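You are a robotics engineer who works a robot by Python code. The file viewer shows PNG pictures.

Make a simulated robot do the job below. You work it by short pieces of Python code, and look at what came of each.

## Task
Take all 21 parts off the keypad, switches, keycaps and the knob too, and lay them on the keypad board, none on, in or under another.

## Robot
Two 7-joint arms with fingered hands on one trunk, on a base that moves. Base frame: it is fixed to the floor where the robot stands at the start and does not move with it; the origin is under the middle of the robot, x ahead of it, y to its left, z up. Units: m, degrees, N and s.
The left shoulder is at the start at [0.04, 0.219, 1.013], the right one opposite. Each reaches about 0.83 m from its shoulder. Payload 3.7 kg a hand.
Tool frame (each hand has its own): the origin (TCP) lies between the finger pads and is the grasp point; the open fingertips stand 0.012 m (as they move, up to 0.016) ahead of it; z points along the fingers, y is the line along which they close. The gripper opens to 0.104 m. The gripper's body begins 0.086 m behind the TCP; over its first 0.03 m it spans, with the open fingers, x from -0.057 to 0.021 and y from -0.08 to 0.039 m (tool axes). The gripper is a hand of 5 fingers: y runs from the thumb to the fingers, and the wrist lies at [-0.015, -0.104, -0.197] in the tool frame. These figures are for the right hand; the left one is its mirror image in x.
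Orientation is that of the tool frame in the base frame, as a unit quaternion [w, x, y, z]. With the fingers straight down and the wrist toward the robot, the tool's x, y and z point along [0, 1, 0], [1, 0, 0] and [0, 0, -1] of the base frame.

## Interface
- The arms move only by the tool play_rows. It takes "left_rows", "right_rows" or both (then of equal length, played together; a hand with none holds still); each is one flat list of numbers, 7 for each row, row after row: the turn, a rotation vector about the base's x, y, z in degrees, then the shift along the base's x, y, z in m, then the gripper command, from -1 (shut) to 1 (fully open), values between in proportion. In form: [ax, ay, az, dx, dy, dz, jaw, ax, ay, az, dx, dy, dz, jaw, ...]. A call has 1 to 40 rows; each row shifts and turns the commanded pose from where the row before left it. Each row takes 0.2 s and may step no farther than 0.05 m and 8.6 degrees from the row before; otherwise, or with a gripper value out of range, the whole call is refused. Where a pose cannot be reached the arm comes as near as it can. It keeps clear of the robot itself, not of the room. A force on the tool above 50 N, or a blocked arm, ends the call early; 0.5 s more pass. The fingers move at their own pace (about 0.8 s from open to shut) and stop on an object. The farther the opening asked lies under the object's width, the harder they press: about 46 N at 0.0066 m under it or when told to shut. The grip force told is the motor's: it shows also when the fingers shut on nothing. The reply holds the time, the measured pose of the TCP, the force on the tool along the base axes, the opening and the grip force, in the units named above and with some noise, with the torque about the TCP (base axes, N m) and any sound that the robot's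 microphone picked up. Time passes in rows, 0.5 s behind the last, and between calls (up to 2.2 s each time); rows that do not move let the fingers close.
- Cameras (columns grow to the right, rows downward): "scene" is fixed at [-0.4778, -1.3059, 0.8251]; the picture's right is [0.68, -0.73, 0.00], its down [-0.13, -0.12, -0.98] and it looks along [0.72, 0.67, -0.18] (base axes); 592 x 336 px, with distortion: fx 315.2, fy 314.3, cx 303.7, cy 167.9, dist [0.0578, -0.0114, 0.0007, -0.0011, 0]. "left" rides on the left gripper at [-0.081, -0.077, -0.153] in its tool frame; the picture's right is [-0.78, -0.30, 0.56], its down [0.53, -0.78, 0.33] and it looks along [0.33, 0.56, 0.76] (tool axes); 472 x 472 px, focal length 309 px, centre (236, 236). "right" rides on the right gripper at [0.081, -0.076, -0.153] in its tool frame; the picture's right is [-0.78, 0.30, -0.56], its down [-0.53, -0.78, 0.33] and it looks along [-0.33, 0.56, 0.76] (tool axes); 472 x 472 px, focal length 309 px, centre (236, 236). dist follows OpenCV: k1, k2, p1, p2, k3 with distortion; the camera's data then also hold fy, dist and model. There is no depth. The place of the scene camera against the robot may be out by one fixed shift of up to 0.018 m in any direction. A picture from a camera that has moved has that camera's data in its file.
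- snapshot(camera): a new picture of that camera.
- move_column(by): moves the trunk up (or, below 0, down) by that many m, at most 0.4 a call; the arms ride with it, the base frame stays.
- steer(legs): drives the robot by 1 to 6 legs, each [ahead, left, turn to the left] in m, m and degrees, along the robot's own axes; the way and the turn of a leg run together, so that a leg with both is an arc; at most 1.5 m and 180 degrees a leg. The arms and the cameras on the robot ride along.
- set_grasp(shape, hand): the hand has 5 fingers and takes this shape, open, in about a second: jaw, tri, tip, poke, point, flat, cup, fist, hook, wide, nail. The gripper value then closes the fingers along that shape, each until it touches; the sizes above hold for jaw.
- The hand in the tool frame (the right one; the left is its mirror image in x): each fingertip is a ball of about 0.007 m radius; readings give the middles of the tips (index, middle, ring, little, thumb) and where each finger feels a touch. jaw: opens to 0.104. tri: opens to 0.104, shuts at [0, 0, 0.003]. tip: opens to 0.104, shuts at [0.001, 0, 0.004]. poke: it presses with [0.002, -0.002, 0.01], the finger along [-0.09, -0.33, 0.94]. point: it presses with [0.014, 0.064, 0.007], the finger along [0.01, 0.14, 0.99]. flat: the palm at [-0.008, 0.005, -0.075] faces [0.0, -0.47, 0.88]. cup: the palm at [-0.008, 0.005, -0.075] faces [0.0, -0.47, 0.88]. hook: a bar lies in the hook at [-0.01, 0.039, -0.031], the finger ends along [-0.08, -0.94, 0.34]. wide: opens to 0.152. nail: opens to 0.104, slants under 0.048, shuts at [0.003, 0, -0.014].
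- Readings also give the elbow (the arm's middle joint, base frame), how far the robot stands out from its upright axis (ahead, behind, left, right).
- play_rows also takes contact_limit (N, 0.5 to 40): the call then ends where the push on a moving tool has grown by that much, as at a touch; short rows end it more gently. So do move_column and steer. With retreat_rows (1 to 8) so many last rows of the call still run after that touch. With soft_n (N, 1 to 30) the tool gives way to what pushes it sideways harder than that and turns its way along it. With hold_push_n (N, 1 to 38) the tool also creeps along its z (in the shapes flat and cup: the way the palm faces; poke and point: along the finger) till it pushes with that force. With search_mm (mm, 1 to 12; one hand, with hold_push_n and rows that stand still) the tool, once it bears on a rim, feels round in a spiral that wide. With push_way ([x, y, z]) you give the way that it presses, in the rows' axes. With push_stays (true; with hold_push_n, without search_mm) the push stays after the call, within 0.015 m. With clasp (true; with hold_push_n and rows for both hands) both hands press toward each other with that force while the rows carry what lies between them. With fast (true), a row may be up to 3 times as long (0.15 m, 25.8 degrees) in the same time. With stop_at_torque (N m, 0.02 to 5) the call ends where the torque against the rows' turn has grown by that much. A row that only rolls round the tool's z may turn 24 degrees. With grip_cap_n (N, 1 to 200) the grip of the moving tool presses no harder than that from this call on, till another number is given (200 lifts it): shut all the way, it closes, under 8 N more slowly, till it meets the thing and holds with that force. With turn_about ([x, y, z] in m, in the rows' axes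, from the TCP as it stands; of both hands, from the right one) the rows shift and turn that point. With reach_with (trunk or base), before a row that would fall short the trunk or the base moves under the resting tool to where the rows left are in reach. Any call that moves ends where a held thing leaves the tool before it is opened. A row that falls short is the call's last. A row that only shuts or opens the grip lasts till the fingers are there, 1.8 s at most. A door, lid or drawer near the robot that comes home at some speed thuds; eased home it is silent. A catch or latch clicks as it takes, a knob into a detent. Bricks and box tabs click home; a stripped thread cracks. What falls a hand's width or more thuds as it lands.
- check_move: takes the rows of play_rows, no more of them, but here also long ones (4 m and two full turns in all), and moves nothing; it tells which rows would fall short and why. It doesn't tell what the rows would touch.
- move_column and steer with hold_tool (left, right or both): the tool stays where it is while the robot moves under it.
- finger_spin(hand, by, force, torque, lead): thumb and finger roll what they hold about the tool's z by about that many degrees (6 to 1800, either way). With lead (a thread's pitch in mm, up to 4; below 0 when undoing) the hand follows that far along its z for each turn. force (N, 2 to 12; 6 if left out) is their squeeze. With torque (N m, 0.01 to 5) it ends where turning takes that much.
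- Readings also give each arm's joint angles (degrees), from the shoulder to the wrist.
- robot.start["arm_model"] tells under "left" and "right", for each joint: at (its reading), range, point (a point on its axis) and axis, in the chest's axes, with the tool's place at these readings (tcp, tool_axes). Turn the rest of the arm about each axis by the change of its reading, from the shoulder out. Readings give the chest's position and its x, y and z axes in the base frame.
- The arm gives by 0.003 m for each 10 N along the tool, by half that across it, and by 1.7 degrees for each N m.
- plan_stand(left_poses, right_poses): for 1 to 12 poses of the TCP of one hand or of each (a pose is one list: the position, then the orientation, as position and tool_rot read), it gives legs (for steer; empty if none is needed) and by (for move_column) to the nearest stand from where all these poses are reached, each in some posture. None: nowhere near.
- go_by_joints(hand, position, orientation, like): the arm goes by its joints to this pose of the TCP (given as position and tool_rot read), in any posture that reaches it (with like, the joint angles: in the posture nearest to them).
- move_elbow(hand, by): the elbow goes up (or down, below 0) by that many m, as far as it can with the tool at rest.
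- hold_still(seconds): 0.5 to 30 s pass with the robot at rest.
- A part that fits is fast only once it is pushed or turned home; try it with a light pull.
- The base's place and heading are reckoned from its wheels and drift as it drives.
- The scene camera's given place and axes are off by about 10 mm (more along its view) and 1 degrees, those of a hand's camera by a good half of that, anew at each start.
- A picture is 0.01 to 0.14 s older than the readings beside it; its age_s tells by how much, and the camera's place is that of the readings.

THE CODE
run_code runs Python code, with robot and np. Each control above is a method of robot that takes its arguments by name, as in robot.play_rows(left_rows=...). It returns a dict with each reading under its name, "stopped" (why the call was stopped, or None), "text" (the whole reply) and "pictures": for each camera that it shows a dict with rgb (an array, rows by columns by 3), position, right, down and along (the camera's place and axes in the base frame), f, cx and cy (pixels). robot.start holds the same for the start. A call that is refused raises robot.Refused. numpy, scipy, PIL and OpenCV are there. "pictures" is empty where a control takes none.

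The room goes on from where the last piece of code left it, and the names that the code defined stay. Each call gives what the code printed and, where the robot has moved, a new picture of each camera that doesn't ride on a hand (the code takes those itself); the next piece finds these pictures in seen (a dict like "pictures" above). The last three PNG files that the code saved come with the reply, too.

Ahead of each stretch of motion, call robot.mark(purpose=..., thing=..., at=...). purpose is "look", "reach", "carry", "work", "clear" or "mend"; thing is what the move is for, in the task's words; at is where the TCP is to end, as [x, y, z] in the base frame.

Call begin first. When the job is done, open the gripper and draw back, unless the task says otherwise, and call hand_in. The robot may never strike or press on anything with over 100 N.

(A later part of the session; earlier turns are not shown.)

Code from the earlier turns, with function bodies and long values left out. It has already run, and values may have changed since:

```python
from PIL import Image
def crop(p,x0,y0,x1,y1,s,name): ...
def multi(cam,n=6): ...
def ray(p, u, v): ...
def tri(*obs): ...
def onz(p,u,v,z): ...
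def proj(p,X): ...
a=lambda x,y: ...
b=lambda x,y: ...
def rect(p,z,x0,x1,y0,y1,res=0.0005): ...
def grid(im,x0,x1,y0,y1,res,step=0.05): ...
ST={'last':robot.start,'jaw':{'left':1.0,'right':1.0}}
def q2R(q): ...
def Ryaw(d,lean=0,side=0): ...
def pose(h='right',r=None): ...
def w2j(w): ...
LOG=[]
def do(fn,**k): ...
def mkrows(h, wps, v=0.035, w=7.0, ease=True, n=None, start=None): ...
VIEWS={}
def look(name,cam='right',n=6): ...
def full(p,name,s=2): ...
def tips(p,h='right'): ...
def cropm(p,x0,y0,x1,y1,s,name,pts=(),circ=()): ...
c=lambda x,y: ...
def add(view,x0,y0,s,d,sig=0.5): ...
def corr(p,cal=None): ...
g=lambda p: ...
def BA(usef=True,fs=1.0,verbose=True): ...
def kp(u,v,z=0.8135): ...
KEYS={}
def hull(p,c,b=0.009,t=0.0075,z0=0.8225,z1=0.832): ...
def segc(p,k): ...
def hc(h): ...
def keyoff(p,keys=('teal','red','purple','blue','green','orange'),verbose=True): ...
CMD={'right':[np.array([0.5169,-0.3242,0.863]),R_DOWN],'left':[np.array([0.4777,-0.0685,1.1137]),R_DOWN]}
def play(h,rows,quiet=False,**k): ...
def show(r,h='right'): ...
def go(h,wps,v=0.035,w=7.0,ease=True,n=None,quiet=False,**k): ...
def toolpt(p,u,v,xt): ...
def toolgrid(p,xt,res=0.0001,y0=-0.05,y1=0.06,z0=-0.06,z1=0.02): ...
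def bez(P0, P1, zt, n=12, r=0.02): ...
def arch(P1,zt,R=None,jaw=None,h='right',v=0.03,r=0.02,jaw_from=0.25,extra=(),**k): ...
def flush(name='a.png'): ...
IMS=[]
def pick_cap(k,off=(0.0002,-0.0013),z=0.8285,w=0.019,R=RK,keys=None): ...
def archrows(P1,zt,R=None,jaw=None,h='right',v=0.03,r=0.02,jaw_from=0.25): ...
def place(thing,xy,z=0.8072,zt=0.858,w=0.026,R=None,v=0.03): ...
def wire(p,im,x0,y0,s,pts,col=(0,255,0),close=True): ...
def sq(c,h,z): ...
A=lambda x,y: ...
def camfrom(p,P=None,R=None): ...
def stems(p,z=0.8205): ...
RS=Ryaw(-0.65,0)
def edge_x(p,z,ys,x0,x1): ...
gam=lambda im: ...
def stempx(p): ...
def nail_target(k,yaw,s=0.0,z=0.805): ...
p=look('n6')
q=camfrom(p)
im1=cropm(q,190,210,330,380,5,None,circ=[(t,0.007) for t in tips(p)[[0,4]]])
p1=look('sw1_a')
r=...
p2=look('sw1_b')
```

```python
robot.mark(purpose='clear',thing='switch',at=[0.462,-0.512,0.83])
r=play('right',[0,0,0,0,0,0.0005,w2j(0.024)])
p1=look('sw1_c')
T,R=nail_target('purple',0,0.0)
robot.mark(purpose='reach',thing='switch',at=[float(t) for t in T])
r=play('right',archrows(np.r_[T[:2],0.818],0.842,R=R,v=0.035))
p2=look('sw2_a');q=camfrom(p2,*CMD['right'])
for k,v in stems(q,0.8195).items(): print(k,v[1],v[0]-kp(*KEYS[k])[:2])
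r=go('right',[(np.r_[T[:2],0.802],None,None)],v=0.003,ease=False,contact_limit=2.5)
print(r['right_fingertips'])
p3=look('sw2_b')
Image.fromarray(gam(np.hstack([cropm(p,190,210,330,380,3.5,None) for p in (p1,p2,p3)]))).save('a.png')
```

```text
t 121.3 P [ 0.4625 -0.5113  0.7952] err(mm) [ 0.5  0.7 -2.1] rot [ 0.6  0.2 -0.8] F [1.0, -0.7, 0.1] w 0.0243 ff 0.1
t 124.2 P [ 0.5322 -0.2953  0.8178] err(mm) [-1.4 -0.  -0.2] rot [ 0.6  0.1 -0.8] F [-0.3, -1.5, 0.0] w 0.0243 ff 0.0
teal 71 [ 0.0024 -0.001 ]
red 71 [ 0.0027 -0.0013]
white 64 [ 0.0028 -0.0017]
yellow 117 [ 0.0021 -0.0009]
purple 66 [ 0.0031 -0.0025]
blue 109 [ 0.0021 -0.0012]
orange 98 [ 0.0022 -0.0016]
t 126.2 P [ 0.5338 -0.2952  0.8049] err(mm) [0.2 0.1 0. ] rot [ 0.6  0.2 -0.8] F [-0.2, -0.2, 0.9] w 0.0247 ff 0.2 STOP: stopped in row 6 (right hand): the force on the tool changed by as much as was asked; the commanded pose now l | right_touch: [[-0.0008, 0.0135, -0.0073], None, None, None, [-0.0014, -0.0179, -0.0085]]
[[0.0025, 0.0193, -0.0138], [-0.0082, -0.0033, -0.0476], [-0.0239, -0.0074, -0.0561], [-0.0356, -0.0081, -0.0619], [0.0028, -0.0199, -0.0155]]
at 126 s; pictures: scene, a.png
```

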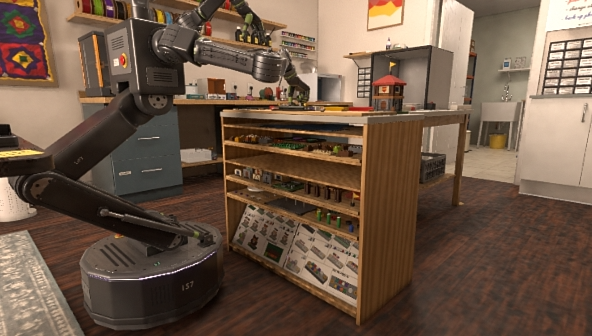

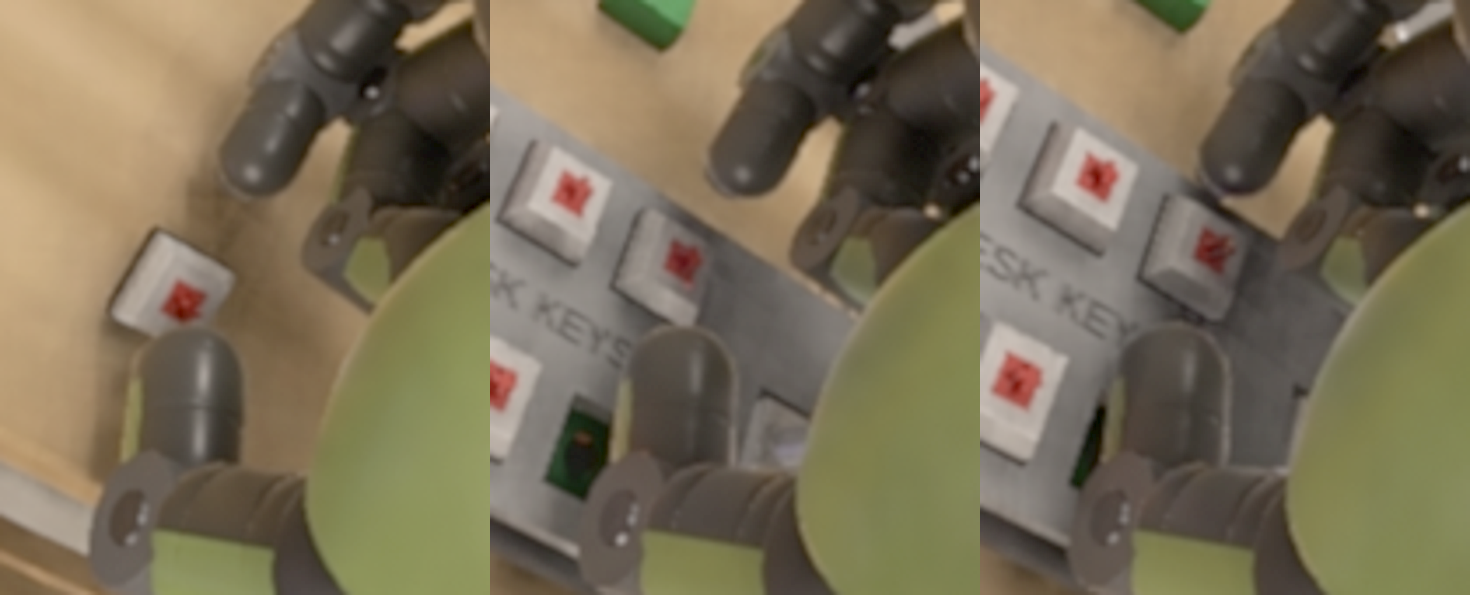

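```python
r=play('right',[0,0,0,0.001,-0.001,0.0004,w2j(0.02), 0,0,0,0,0,0,-1],grip_cap_n=18);print(r['right_fingertips'])
p1=look('sw2_c')
robot.mark(purpose='work',thing='switch',at=[0.534,-0.296,0.828])
r=play('right',[0,0,0,0,0,0.002,-1]*3+[0,0,0,0,0,0.005,-1]*3);print(r['right_fingertips'])
p2=look('sw2_d')
Image.fromarray(gam(np.hstack([cropm(p,190,210,330,380,4,None) for p in (p1,p2)]))).save('a.png')
```

```text
t 127.2 P [ 0.5334 -0.2962  0.805 ] err(mm) [-1.2  0.1 -0.3] rot [ 0.6  0.  -0.8] F [0.6, -1.2, 0.2] w 0.0137 ff 0.0 STOP: stopped in row 2 (right hand): the held thing left the tool; the commanded pose is now the measured one
[[0.002, 0.0133, -0.0135], [-0.0082, -0.0033, -0.0476], [-0.0233, -0.0068, -0.0551], [-0.0379, -0.008, -0.0621], [0.0028, -0.0133, -0.0152]]
t 129.0 P [ 0.5324 -0.2963  0.8257] err(mm) [-2.2 -0.  -0.6] rot [ 0.6  0.  -0.8] F [0.0, 0.2, 0.1] w 0.0071 ff 18.2 | right_touch: [[0.0089, 0.0065, -0.0082], None, None, None, [0.0049, -0.0043, -0.0099]] | heard: pop
[[0.0107, 0.0117, -0.0143], [-0.0074, -0.0031, -0.058], [-0.0251, -0.0056, -0.0642], [-0.036, -0.0069, -0.0699], [0.0025, -0.0098, -0.0141]]
at 129 s; pictures: scene, a.png
```

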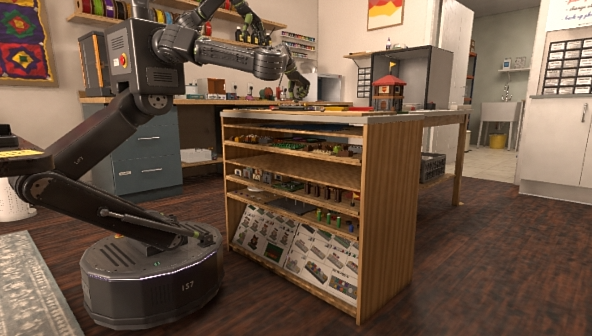

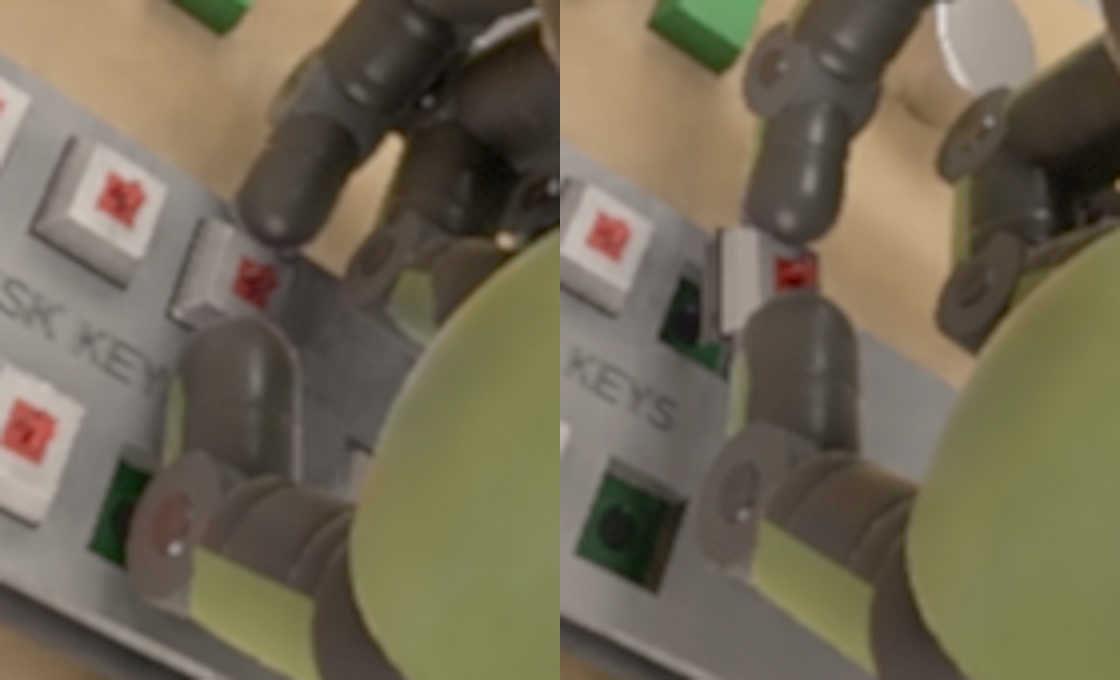

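```python
CMD['right'][0]=pose()[0].copy()
robot.mark(purpose='carry',thing='switch',at=[0.522,-0.512,0.797])
r=play('right',[0,0,0,0,0,0.006,-1, 0,0,0,0,-0.003,0.008,-1],grip_cap_n=8);print(r['right_fingertips'])
p2=look('sw2_e')
Image.fromarray(gam(np.hstack([cropm(p,190,210,330,380,4,None) for p in (p2,)]))).save('a.png')
```

```text
t 129.9 P [ 0.5327 -0.2988  0.8395] err(mm) [ 0.3  0.5 -0.2] rot [ 0.5  0.  -0.8] F [0.2, -0.2, 0.2] w 0.008 ff 8.3 | right_touch: [[0.003, 0.0065, -0.0094], None, None, None, [0.002, -0.0046, -0.0115]]
[[0.0031, 0.0118, -0.0154], [-0.0084, -0.0021, -0.0586], [-0.0246, -0.0037, -0.0669], [-0.0367, -0.0062, -0.07], [0.0034, -0.01, -0.016]]
at 130 s; pictures: scene, a.png
```

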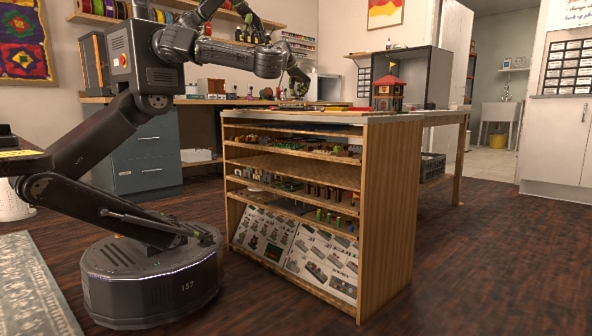

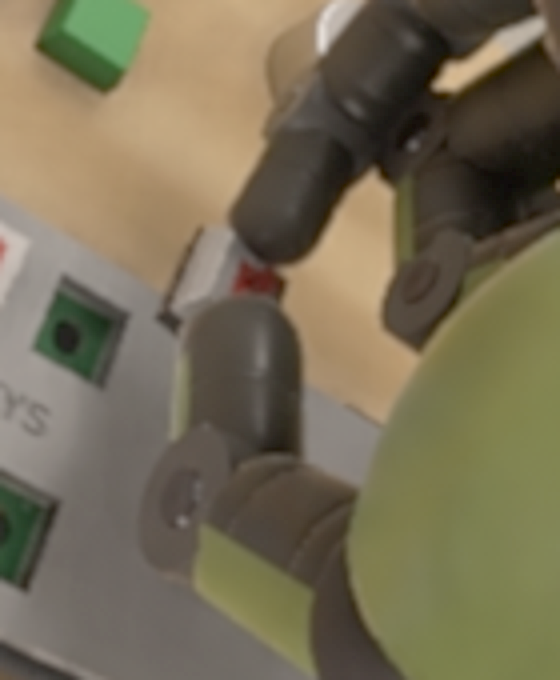

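```python
def place_sw(xy,R=RS,zt=0.842):
    robot.mark(purpose='carry',thing='switch',at=[xy[0],xy[1],0.797])
    r=play('right',archrows([xy[0],xy[1],0.803],zt,R=R,v=0.03))
    if r['stopped'] or not r.get('right_touch'): return False
    r=go('right',[([xy[0],xy[1],0.791],None,None)],v=0.002,ease=False,contact_limit=1.8)
    robot.mark(purpose='clear',thing='switch',at=[xy[0],xy[1],0.83])
    r=play('right',[0,0,0,0,0,0.0005,w2j(0.025)])
    IMS.append(gam(cropm(look('swd',n=2),190,210,330,380,2.5,None)))
    return True
def reach_sw(k,yaw,s=0.0,w=0.025,off=(0.0005,-0.0007)):
    T,R=nail_target(k,yaw,s);T=T+np.r_[off,0]
    robot.mark(purpose='reach',thing='switch',at=[float(t) for t in T])
    r=play('right',archrows(np.r_[T[:2],0.814],0.84,R=R,v=0.035,jaw=w2j(w) if abs(w2j(w)-ST['jaw']['right'])>0.001 else None))
    p2=look(k+'_swa',n=2);q=camfrom(p2,*CMD['right'])
    st=stems(q,0.8195);print({n:np.round((v[0]-kp(*KEYS[n])[:2])*1000,1).tolist() for n,v in st.items()})
    r=go('right',[(np.r_[T[:2],0.802],None,None)],v=0.003,ease=False,contact_limit=2.5)
    IMS.append(gam(cropm(look(k+'_swb',n=2),190,210,330,380,2.5,None)))
    return r
def hflush(name='a.png',per=4):
    rows=[np.hstack(IMS[i:i+per]) for i in range(0,len(IMS),per)];IMS[:]=rows;flush(name)
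ok=place_sw((0.522,-0.512))
if ok: r=reach_sw('orange',-25,0.0008,w=0.028)
hflush()
```

```text
t 133.2 P [ 0.5232 -0.511   0.824 ] err(mm) [ 1.2  1.  21. ] rot [ 0.3 -0.2 -1.5] F [0.3, 0.6, 0.1] w 0.008 ff 7.6 | right_touch: [[0.0027, 0.0068, -0.0087], None, None, None, [0.0031, -0.0061, -0.0109]] | right hand out of reach, approached as far as the arm can: row 11 (row 11: joint 7 at its end (1 is at the shoulder); short by 0.009 m and 1.0 degrees)
t 134.9 P [ 0.5234 -0.5088  0.8101] err(mm) [ 1.4  3.2 19.1] rot [ 0.3 -0.2 -1.5] F [-0.1, -0.9, 0.9] w 0.008 ff 7.9 | right_touch: [[0.0032, 0.0073, -0.0082], None, None, None, [0.0033, -0.0057, -0.0111]]
t 136.2 P [ 0.5229 -0.5084  0.8105] err(mm) [ 0.9  3.6 19. ] rot [ 0.3 -0.2 -1.5] F [0.3, -0.3, 0.0] w 0.0295 ff 0.0 | right_touch: [None, None, None, None, [0.0014, -0.0192, -0.0086]]
t 139.3 P [ 0.501  -0.2716  0.8345] err(mm) [ 0.1  2.8 20.5] rot [  0.2  -0.1 -26.6] F [0.7, 0.3, 0.0] w 0.0287 ff 0.0 | right_touch: [None, None, None, None, [0.0018, -0.017, -0.0089]]
{}
t 140.4 P [ 0.5    -0.2723  0.8217] err(mm) [-0.9  2.1 19.7] rot [  0.2   0.1 -26.5] F [-0.1, 0.1, -0.2] w 0.0285 ff 0.0 | right_touch: [None, None, None, None, [0.0028, -0.0174, -0.0084]]
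at 140 s; pictures: scene, a.png
```

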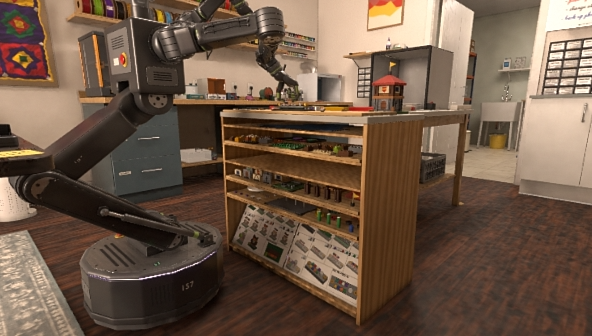

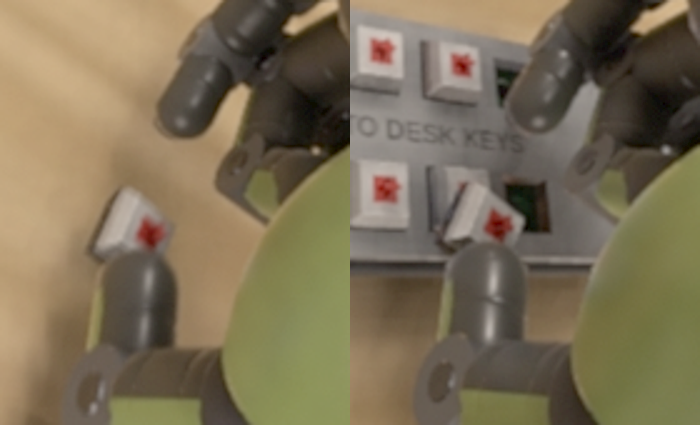

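```python
CMD['right']=[CMD['right'][0]+np.array([0.0003,0.0025,0.020]),Ryaw(-26.6)]
print(ST['last']['right_joint angles'],ST['last']['right_elbow'],{k:v for k,v in ST['last'].items() if 'allow' in k})
for l in LOG[-22:]: print(l[2]['right_position'],l[2]['right_joint angles'],l[2]['right_elbow'])
p=look('stuck');Image.fromarray(gam(cropm(p,200,240,300,350,8,None))).save('a.png')
for xy in ((0.522,-0.512),(0.522,-0.48),(0.522,-0.42),(0.462,-0.48)):
    c=robot.check_move(right_rows=archrows([xy[0],xy[1],0.795],0.842,R=Ryaw(-25.55),v=0.03));print(xy,c['text'])
```

```text
[107.5, 55.9, -110.8, 115.8, -121.5, 78.5, -88.8] [0.2258, -0.4707, 1.0665] {"right joints allow a turn about the tool's z of": [290.0, -50.0]}
[0.5344, -0.2909, 0.8372] [66.6, 58.4, -55.3, 106.4, -122.7, 79.5, -137.7] [0.2089, -0.4804, 0.9501]
[0.533, -0.291, 0.8459] [67.4, 58.6, -54.9, 106.4, -121.9, 80.4, -138.0] [0.2107, -0.4823, 0.9564]
[0.5331, -0.2912, 0.8458] [67.4, 58.6, -54.9, 106.4, -121.9, 80.4, -138.0] [0.2107, -0.4823, 0.9564]
[0.5325, -0.2913, 0.8421] [67.1, 58.8, -55.0, 106.7, -122.1, 80.1, -137.8] [0.2076, -0.4849, 0.9549]
[0.533, -0.2922, 0.8273] [65.3, 59.0, -55.6, 106.8, -123.4, 78.2, -137.2] [0.2058, -0.4812, 0.9487]
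[0.4999, -0.2967, 0.8189] [64.3, 57.9, -57.3, 115.4, -133.9, 94.7, -108.3] [0.2098, -0.478, 0.9449]
[0.499, -0.2962, 0.8043] [62.8, 57.9, -58.2, 115.3, -135.4, 93.1, -107.6] [0.2083, -0.4792, 0.9402]
[0.5013, -0.2937, 0.8073] [63.0, 57.9, -58.1, 115.4, -135.2, 93.1, -107.7] [0.2083, -0.4792, 0.9402]
[0.5002, -0.2938, 0.8271] [65.4, 57.5, -57.0, 115.4, -133.2, 95.9, -108.2] [0.2137, -0.4788, 0.9477]
[0.4627, -0.5125, 0.8031] [52.5, 89.3, -54.4, 95.6, -95.5, 51.6, -171.1] [0.0631, -0.5346, 1.0125]
[0.463, -0.5121, 0.7968] [51.9, 89.0, -54.7, 95.4, -95.8, 50.6, -171.1] [0.0627, -0.5377, 1.0099]
[0.4625, -0.5113, 0.7952] [51.8, 89.2, -54.8, 95.5, -95.8, 50.5, -171.0] [0.0627, -0.5377, 1.0099]
[0.5322, -0.2953, 0.8178] [62.1, 59.0, -53.4, 106.9, -124.7, 77.5, -137.7] [0.201, -0.4823, 0.9406]
[0.5338, -0.2952, 0.8049] [60.8, 58.9, -54.0, 106.4, -125.7, 75.8, -137.6] [0.2023, -0.4816, 0.9381]
[0.5334, -0.2962, 0.805] [60.8, 59.1, -53.9, 106.4, -125.5, 75.8, -137.8] [0.2006, -0.4833, 0.9389]
[0.5324, -0.2963, 0.8257] [63.2, 59.0, -53.0, 106.6, -123.7, 78.4, -138.4] [0.2032, -0.482, 0.9441]
[0.5327, -0.2988, 0.8395] [64.9, 59.1, -52.3, 106.2, -122.2, 80.0, -139.4] [0.2042, -0.4806, 0.9499]
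[0.5232, -0.511, 0.824] [107.6, 77.9, -110.2, 83.4, -90.6, 50.4, -172.2] [0.1236, -0.5224, 1.0326]
[0.5234, -0.5088, 0.8101] [106.0, 77.9, -110.6, 83.6, -91.1, 48.4, -171.6] [0.1216, -0.5247, 1.0318]
[0.5229, -0.5084, 0.8105] [106.0, 78.0, -110.6, 83.8, -91.2, 48.5, -171.5] [0.125, -0.5262, 1.0328]
[0.501, -0.2716, 0.8345] [109.1, 55.8, -110.1, 115.6, -119.7, 79.5, -89.8] [0.2259, -0.4698, 1.073]
[0.5, -0.2723, 0.8217] [107.5, 55.9, -110.8, 115.8, -121.5, 78.5, -88.8] [0.2258, -0.4707, 1.0665]
(0.522, -0.512) every row is in reach
right fingertips at the last pose, as now bent (base frame): [[0.541, -0.518, 0.809], [0.515, -0.517, 0.843], [0.504, -0.531, 0.85], [0.498, -0.541, 0.857], [0.502, -0.5, 0.81]]
(0.522, -0.48) every row is in reach
right fingertips at the last pose, as now bent (base frame): [[0.541, -0.487, 0.809], [0.515, -0.485, 0.843], [0.504, -0.499, 0.85], [0.498, -0.51, 0.857], [0.502, -0.468, 0.81]]
(0.522, -0.42) every row is in reach
right fingertips at the last pose, as now bent (base frame): [[0.541, -0.427, 0.809], [0.515, -0.426, 0.843], [0.504, -0.439, 0.85], [0.498, -0.45, 0.857], [0.502, -0.408, 0.81]]
(0.462, -0.48) every row is in reach
right fingertips at the last pose, as now bent (base frame): [[0.481, -0.487, 0.809], [0.455, -0.485, 0.843], [0.444, -0.499, 0.85], [0.438, -0.51, 0.857], [0.442, -0.468, 0.81]]
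at 140 s; pictures: scene, a.png
```

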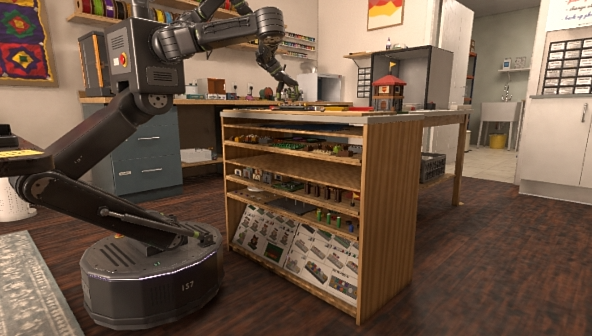

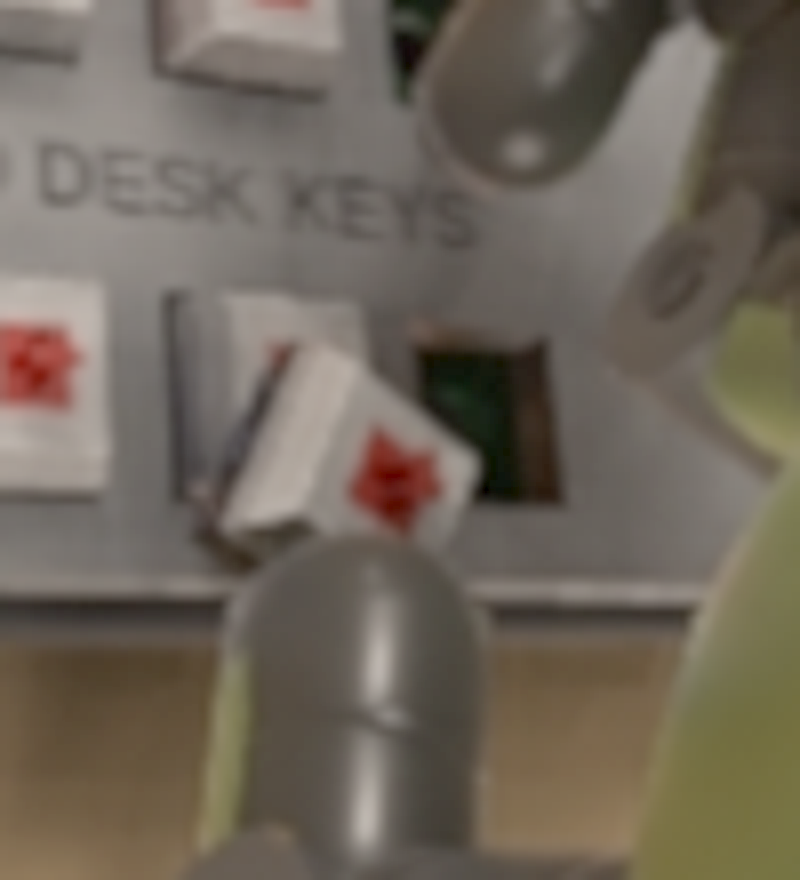

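```python
_play_old=play
def play(h,rows,quiet=False,**k):
    r=_play_old(h,rows,quiet=quiet,**k)
    short=[x for x in r if 'out of reach' in x]
    if short or (r['stopped'] and 'measured one' in r['stopped']):
        CMD[h][0]=pose(h,r)[0].copy()
        if short: CMD[h][1]=pose(h,r)[1];r['stopped']=r['stopped'] or 'short'
    return r
RY=Ryaw(-25.55)
robot.mark(purpose='mend',thing='switch',at=[0.531,-0.515,0.797])
r=play('right',archrows([0.531,-0.515,0.806],0.845,R=RY,v=0.026))
p1=look('st1')
if not r['stopped']:
    r=go('right',[([0.531,-0.515,0.790],None,None)],v=0.002,ease=False,contact_limit=2.0)
p2=look('st2')
Image.fromarray(gam(np.hstack([cropm(p,190,230,330,380,4,None) for p in (p1,p2)]))).save('a.png')
```

```text
t 144.0 P [ 0.5301 -0.5149  0.8064] err(mm) [-0.9  0.1  0.4] rot [  0.1  -0.2 -25.3] F [0.6, -0.2, -0.5] w 0.0285 ff 0.1 | right_touch: [None, None, None, None, [0.0022, -0.0175, -0.0089]]
t 146.3 P [ 0.5303 -0.5134  0.7937] err(mm) [-0.7  1.6  0. ] rot [  0.1  -0.2 -25.3] F [-0.5, 1.0, 0.4] w 0.0279 ff 0.0 STOP: stopped in row 8 (right hand): the force on the tool changed by as much as was asked; the commanded pose now l | right_touch: [None, None, None, None, [0.0017, -0.0167, -0.0086]]
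at 146 s; pictures: scene, a.png
```

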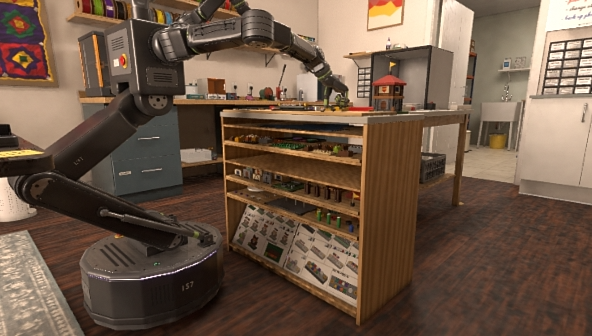

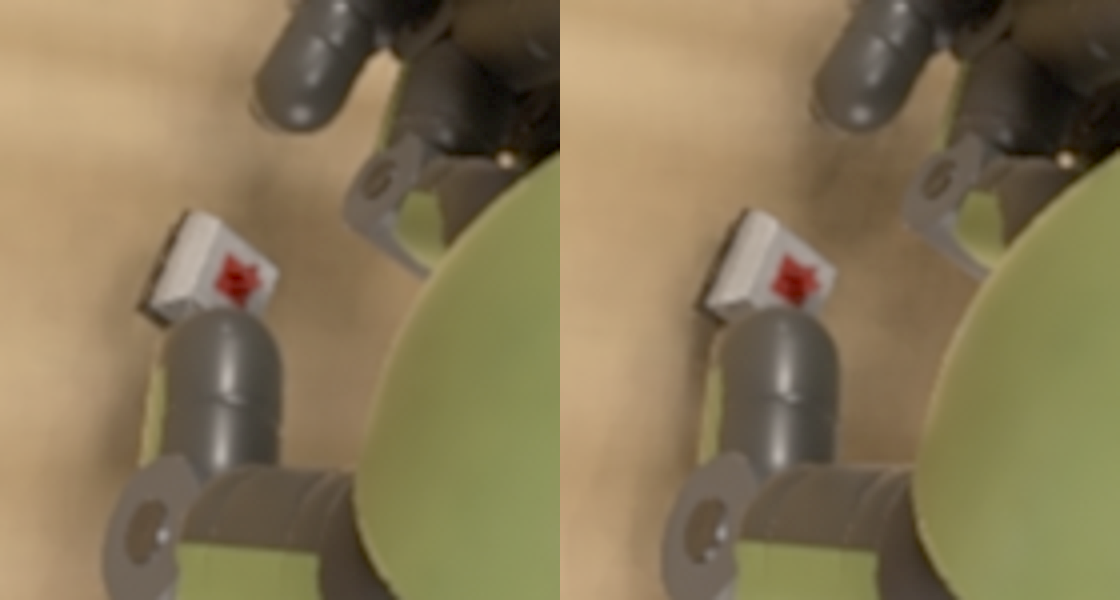

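```python
yt=CMD['right'][1].apply([0,1,0])
r=play('right',[0,0,0,0,0,-0.0015,ST['jaw']['right']]+(([0,0,0]+list(-0.003*yt)+[ST['jaw']['right']])*2),contact_limit=8)
p2=look('st3')
Image.fromarray(gam(np.hstack([cropm(p,190,230,330,380,4,None) for p in (VIEWS['st2'],p2)]))).save('a.png')
```

```text
t 147.4 P [ 0.5245 -0.5113  0.7911] err(mm) [-1.1  1.1 -1.1] rot [  0.1  -0.2 -25.4] F [0.1, -0.1, 0.8] w 0.0287 ff 0.1 | right_touch: [None, None, None, None, [-0.0009, -0.0162, -0.0081]]
at 148 s; pictures: scene, a.png
```

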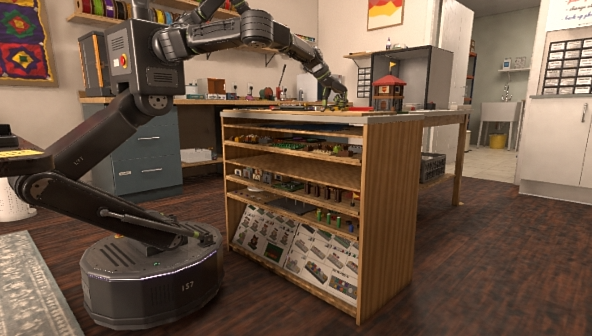

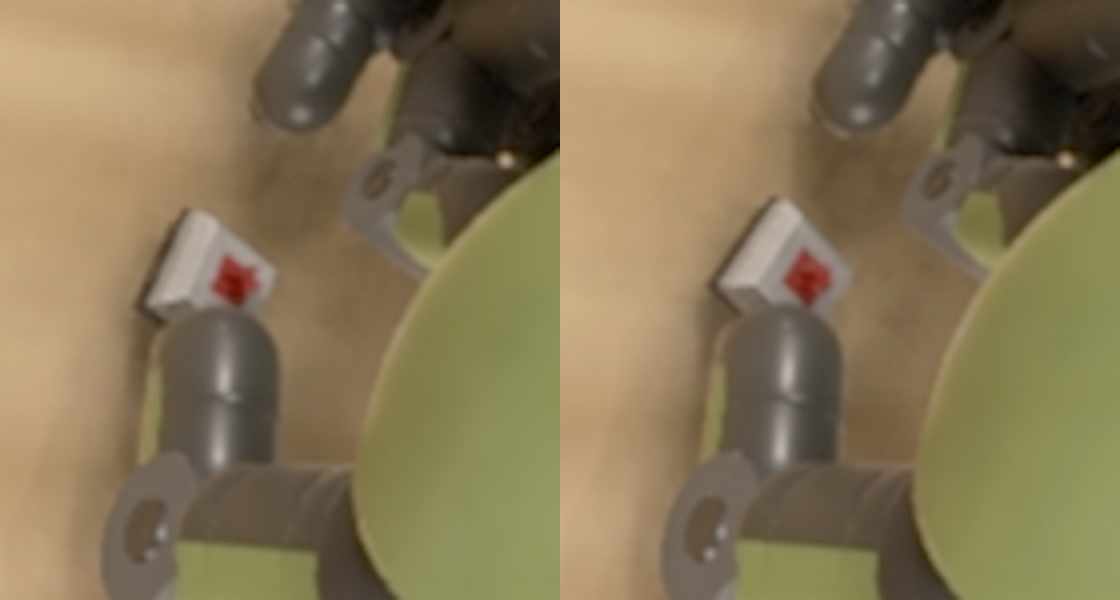

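```python
xt=CMD['right'][1].apply([1,0,0]);j=ST['jaw']['right']
r=play('right',[0,0,0]+list(-0.002*yt+0.002*xt+[0,0,-0.0015])+[j]+([0,0,0]+list(-0.0025*yt+0.002*xt)+[j])*2,contact_limit=8)
p2=look('st4')
Image.fromarray(gam(np.hstack([cropm(p,190,230,330,380,4,None) for p in (VIEWS['st3'],p2)]))).save('a.png')
```

```text
t 148.5 P [ 0.5212 -0.5037  0.7894] err(mm) [-0.7  0.3 -1.3] rot [  0.1  -0.2 -25.3] F [-0.3, 0.4, 0.8] w 0.0288 ff 0.0
at 149 s; pictures: scene, a.png
```

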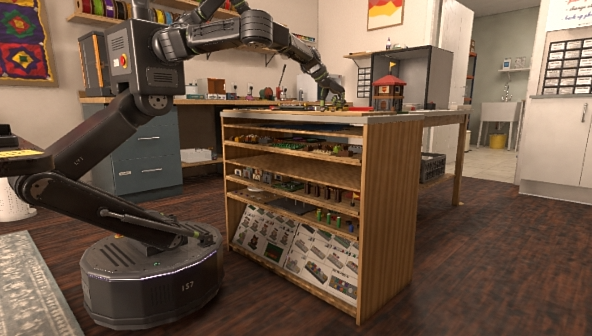

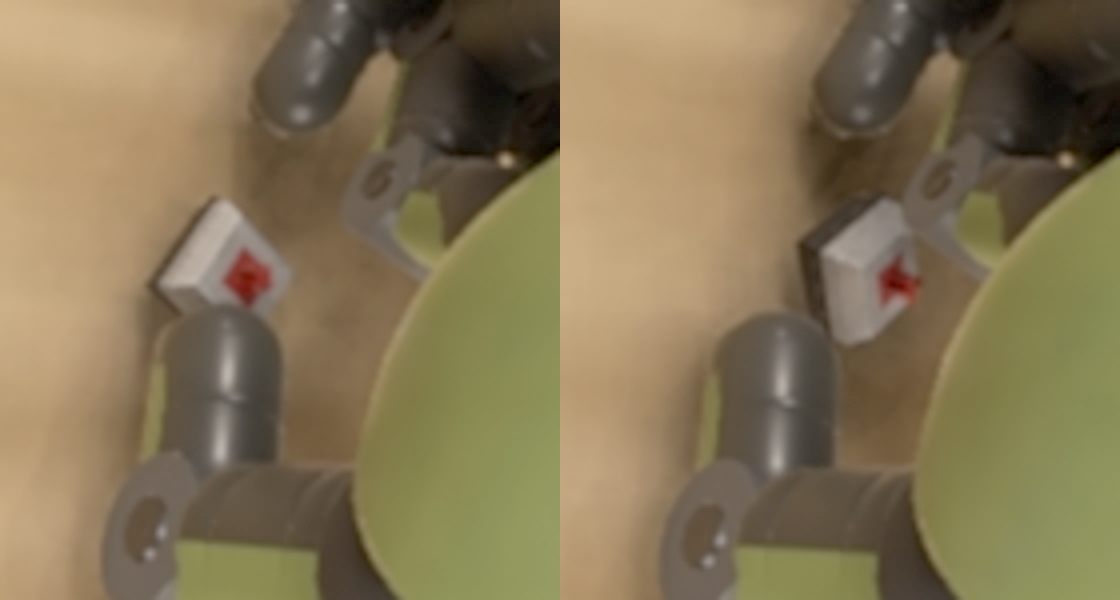

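```python
def grip_sw(k,cap=10):
    r=ST['last'];dz=0.0006 if r['right_force'][2]>2.5 else 0.0
    r=play('right',[0,0,0,0,0,dz,-1]+[0,0,0,0,0,0,-1],grip_cap_n=cap)
    if r['stopped']: r=play('right',[0,0,0,0,0,0,-1],grip_cap_n=cap)
    ft=np.array(r['right_fingertips']);print('tips',ft[0],ft[4])
    IMS.append(gam(cropm(look(k+'_swc',n=2),190,210,330,380,2.5,None)))
    t=r.get('right_touch')
    if not t or t[0] is None or t[4] is None: return False
    P=CMD['right'][0]
    robot.mark(purpose='work',thing='switch',at=[float(P[0]),float(P[1]),0.826])
    r=play('right',[0,0,0,0,0,0.002,-1]*2+[0,0,0,0,0,0.004,-1]+[0,0,0,0,0,0.006,-1]*2)
    ft=np.array(r['right_fingertips']);print('tips',ft[0],ft[4])
    IMS.append(gam(cropm(look(k+'_swd',n=2),190,210,330,380,2.5,None)))
    t=r.get('right_touch')
    return bool(t and t[0] is not None and t[4] is not None and not r['stopped'])
r=reach_sw('orange',-25,0.0008,w=0.028,off=(0.0005,-0.0003))
ok=False
if pose()[0][2]<0.807: ok=grip_sw('orange')
print(ok);hflush()
```

```text
t 151.4 P [ 0.5    -0.2724  0.8127] err(mm) [-0.9  1.6 -1.3] rot [  0.1  -0.2 -25.3] F [0.0, -1.1, -1.0] w 0.0288 ff 0.1
{'teal': [2.7, -2.4], 'red': [2.5, -2.8], 'white': [2.3, -3.5], 'yellow': [1.9, -2.1], 'blue': [1.7, -2.7], 'orange': [1.6, -3.4]}
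t 152.5 P [ 0.5006 -0.2739  0.8049] err(mm) [-0.3  0.1  2.9] rot [  0.3  -0.5 -25.4] F [1.1, -1.6, 4.7] w 0.0296 ff 0.1 | right_touch: [[0.0051, 0.0187, -0.0081], None, None, None, None]
t 153.6 P [ 0.5007 -0.2748  0.8041] err(mm) [-0.2 -0.8  1.5] rot [  0.2  -0.6 -25.7] F [-0.3, -4.6, 5.1] w 0.0178 ff 9.8
tips [ 0.0029  0.0133 -0.0155] [ 0.0019 -0.017  -0.0163]
False
at 154 s; pictures: scene, a.png
```

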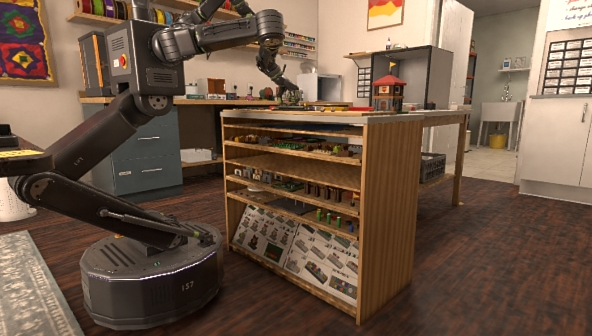

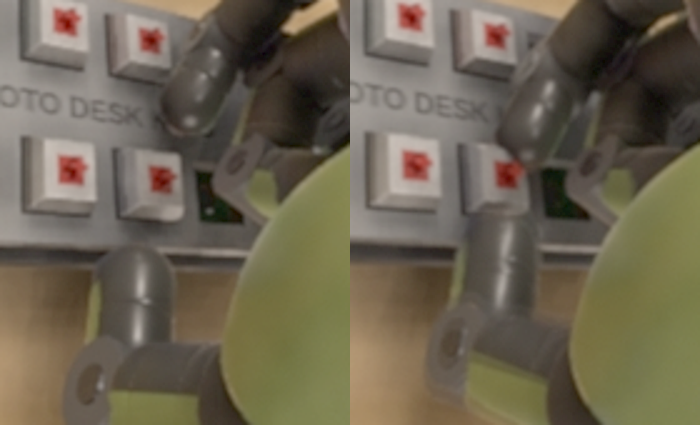

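```python
r=do('hold_still',seconds=0.5);show(r);print(r['right_fingertips'])
p=look('o2');Image.fromarray(gam(cropm(camfrom(p),190,220,310,370,7,None,circ=[(t,0.007) for t in tips(p)[[0,4]]]))).save('a.png')
```

```text
t 154.3 P [ 0.5016 -0.2742  0.8045] err(mm) [ 0.7 -0.2  1.9] rot [  0.2  -0.4 -25.4] F [3.8, -3.2, 4.9] w 0.0065 ff 5.1 | right_mean force: [3.49, -2.37, 4.3]
[[0.0047, 0.0079, -0.0159], [-0.0081, -0.0037, -0.0555], [-0.0245, -0.0071, -0.0631], [-0.0371, -0.0069, -0.0684], [0.0014, -0.0106, -0.017]]
at 155 s; pictures: scene, a.png
```

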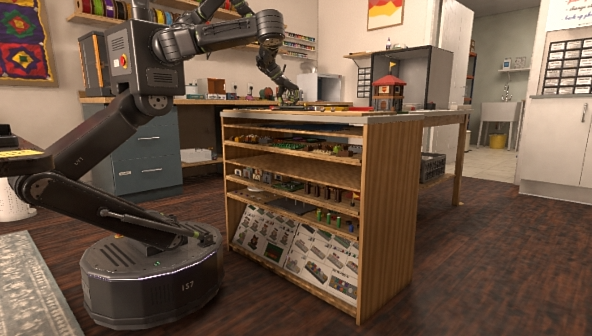

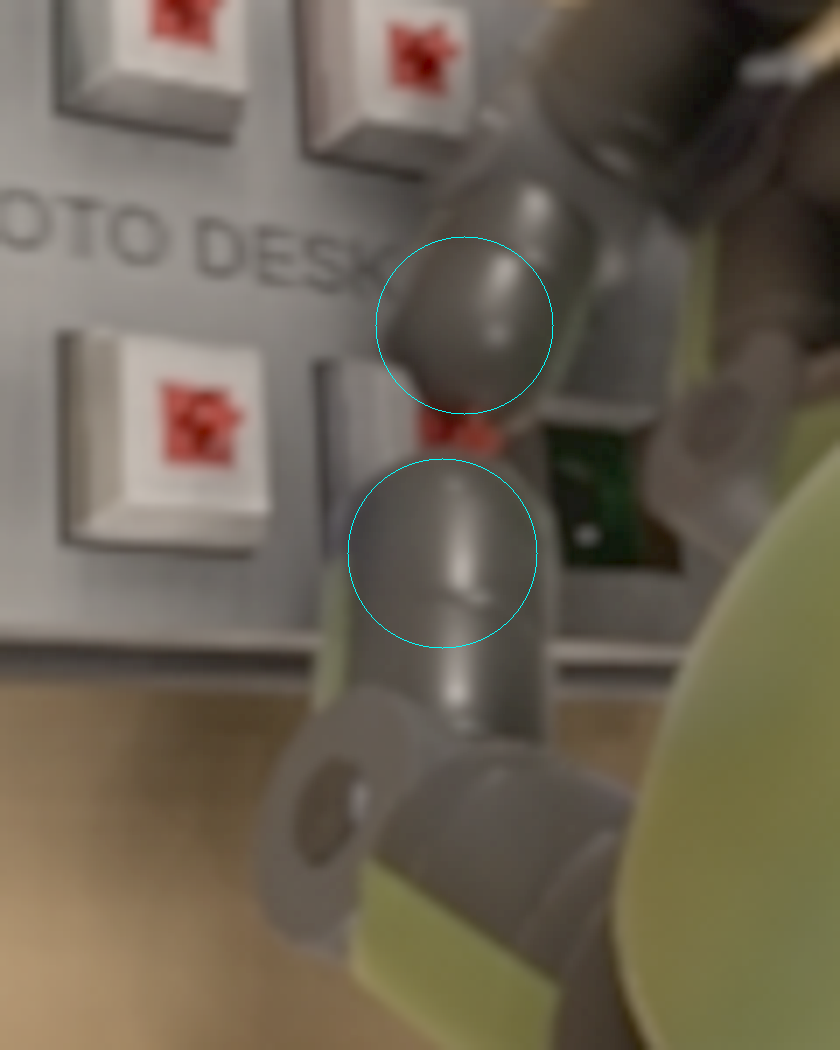

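```python
robot.mark(purpose='work',thing='switch',at=[0.502,-0.275,0.826])
r=play('right',[0,0,0,0.0008,-0.0008,0.002,-1]+[0,0,0,0,0,0.002,-1]*2);print(r['right_fingertips'])
p=look('o3');Image.fromarray(gam(cropm(camfrom(p),190,220,310,370,6,None,circ=[(t,0.007) for t in tips(p)[[0,4]]]))).save('a.png')
```

```text
t 155.9 P [ 0.5021 -0.2729  0.8066] err(mm) [ 0.4  1.9 -2. ] rot [  0.2  -0.1 -25.4] F [2.6, -0.5, -1.7] w 0.0038 ff 5.5 | right_touch: [[0.0024, 0.0051, -0.0119], None, None, None, [0.0031, -0.0074, -0.0104]]
[[0.0038, 0.0067, -0.0139], [-0.0079, -0.0028, -0.0537], [-0.0248, -0.0057, -0.0607], [-0.0361, -0.0073, -0.0656], [0.0019, -0.0099, -0.0167]]
at 156 s; pictures: scene, a.png
```

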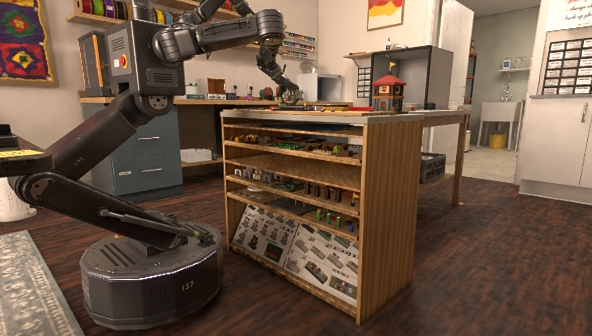

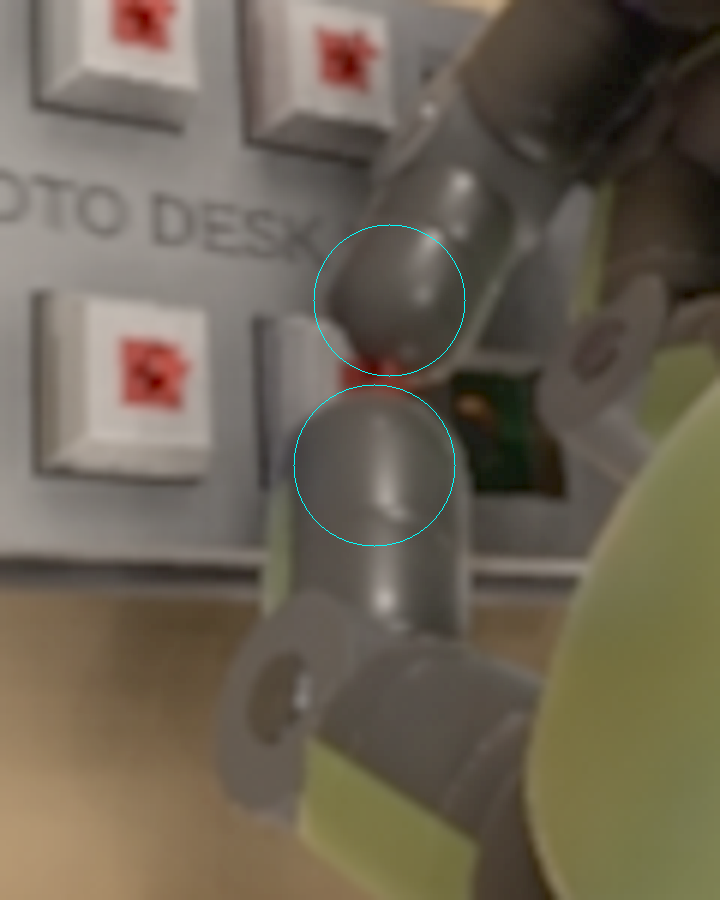

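```python
r=play('right',[0,0,0,0.0008,0,0.002,-1]+[0,0,0,0,0,0.003,-1]*2);print(r['right_fingertips'])
p=look('o4');Image.fromarray(gam(cropm(camfrom(p),190,220,310,370,6,None,circ=[(t,0.007) for t in tips(p)[[0,4]]]))).save('a.png')
```

```text
t 156.9 P [ 0.5022 -0.2741  0.8158] err(mm) [-0.3  0.7 -0.8] rot [  0.2  -0.2 -25.3] F [0.0, 0.4, -0.4] w 0.0017 ff 4.3 | right_touch: [[0.0031, 0.0037, -0.0118], None, None, None, [0.0043, -0.0087, -0.0101]] | heard: pop
[[0.0039, 0.0059, -0.0133], [-0.0082, -0.0031, -0.0545], [-0.0248, -0.0053, -0.0623], [-0.0364, -0.0075, -0.0666], [0.0029, -0.0105, -0.0145]]
at 157 s; pictures: scene, a.png
```

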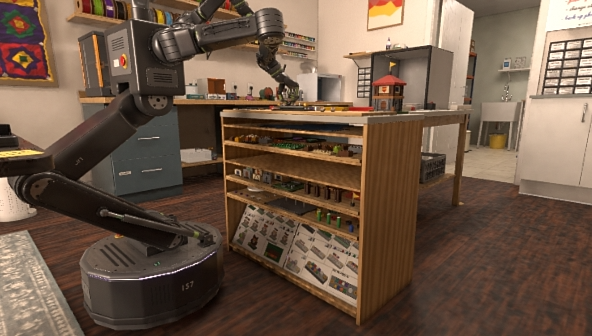

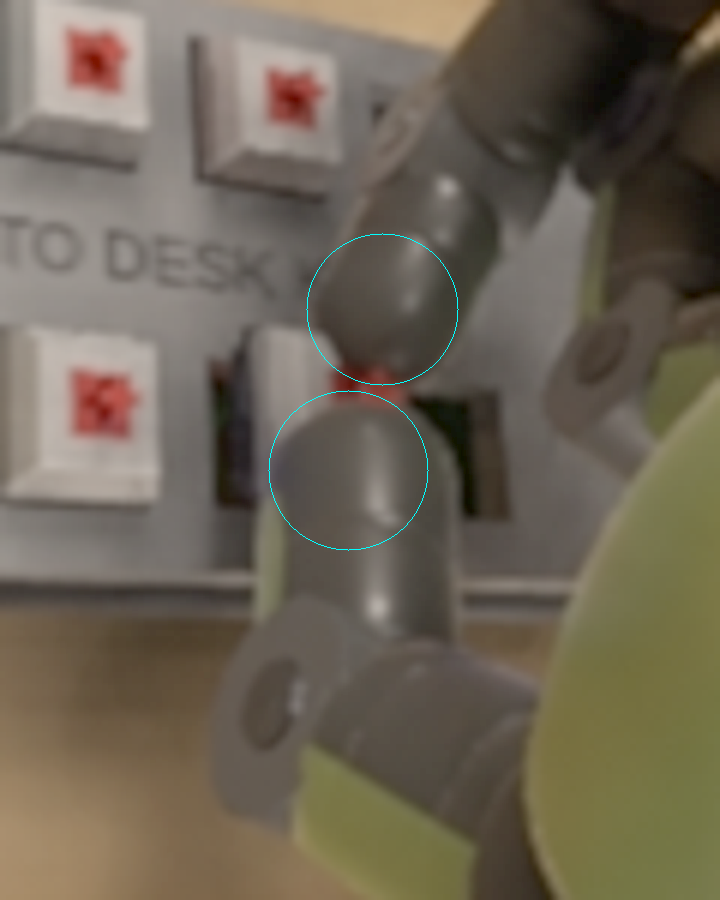

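```python
def place_sw(xy,R=RY,zt=0.842,w=0.026):
    robot.mark(purpose='carry',thing='switch',at=[xy[0],xy[1],0.796])
    r=play('right',archrows([xy[0],xy[1],0.802],zt,R=R,v=0.03))
    if r['stopped'] or not r.get('right_touch'): return False
    r=go('right',[([xy[0],xy[1],0.789],None,None)],v=0.002,ease=False,contact_limit=2.2)
    IMS.append(gam(cropm(look('swd',n=2),190,210,330,380,2.5,None)))
    robot.mark(purpose='clear',thing='switch',at=[xy[0],xy[1],0.83])
    r=play('right',[0,0,0,0,0,0,w2j(w)])
    IMS.append(gam(cropm(look('swd',n=2),190,210,330,380,2.5,None)))
    return not r.get('right_touch')
ok=place_sw((0.464,-0.478));print(ok);hflush()
```

```text
t 159.8 P [ 0.4636 -0.4762  0.8018] err(mm) [-0.4  1.8 -0.2] rot [  0.2  -0.2 -25.3] F [0.0, -0.5, -0.3] w 0.0015 ff 4.6 | right_touch: [[0.0031, 0.0045, -0.0091], None, None, None, [0.0046, -0.0073, -0.0092]]
t 161.4 P [ 0.4629 -0.4767  0.7949] err(mm) [-1.1  1.3  0. ] rot [  0.2  -0.2 -25.3] F [-0.3, -0.1, 0.4] w 0.0018 ff 4.6 STOP: stopped in row 6 (right hand): the force on the tool changed by as much as was asked; the commanded pose now l | right_touch: [[0.0016, 0.005, -0.0099], None, None, None, [0.0033, -0.0079, -0.01]]
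t 162.7 P [ 0.4629 -0.4768  0.7944] err(mm) [-1.1  1.2 -0.5] rot [  0.2  -0.2 -25.3] F [-0.6, 0.1, 0.1] w 0.0352 ff 0.1 | right_mean force: [-0.02, 0.27, 0.25] | right_touch: [None, None, None, None, [0.0041, -0.0232, -0.0083]]
False
at 163 s; pictures: scene, a.png
```

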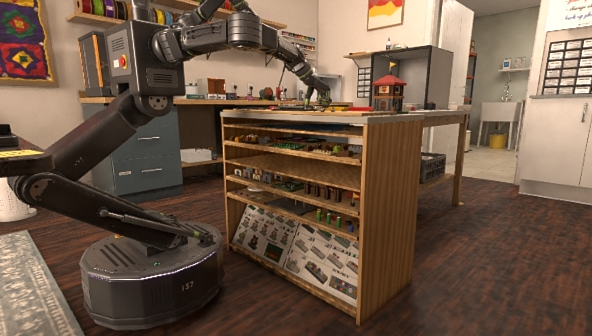

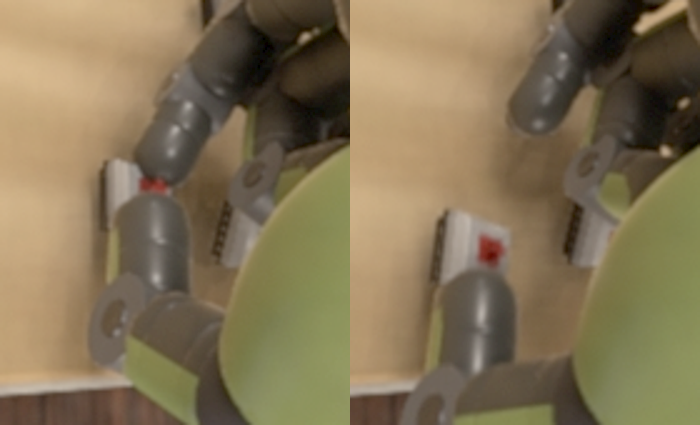

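```python
robot.mark(purpose='mend',thing='switch',at=[0.466,-0.466,0.79])
j=ST['jaw']['right']
r=play('right',[0,0,0]+list(0.001*xt+[0,0,-0.003])+[j]+[0,0,0]+list(0.003*xt-0.001*yt+[0,0,-0.0015])+[j]+([0,0,0]+list(-0.0015*yt+0.003*xt)+[j])*2,contact_limit=8)
p2=look('st5')
Image.fromarray(gam(np.hstack([cropm(p,190,230,330,400,4,None) for p in (p2,)]))).save('a.png')
```

```text
t 164.2 P [ 0.4643 -0.4671  0.7888] err(mm) [-0.4  0.2 -1.6] rot [  0.2  -0.2 -25.3] F [-0.3, 0.2, 0.6] w 0.0273 ff 0.1
at 164 s; pictures: scene, a.png
```

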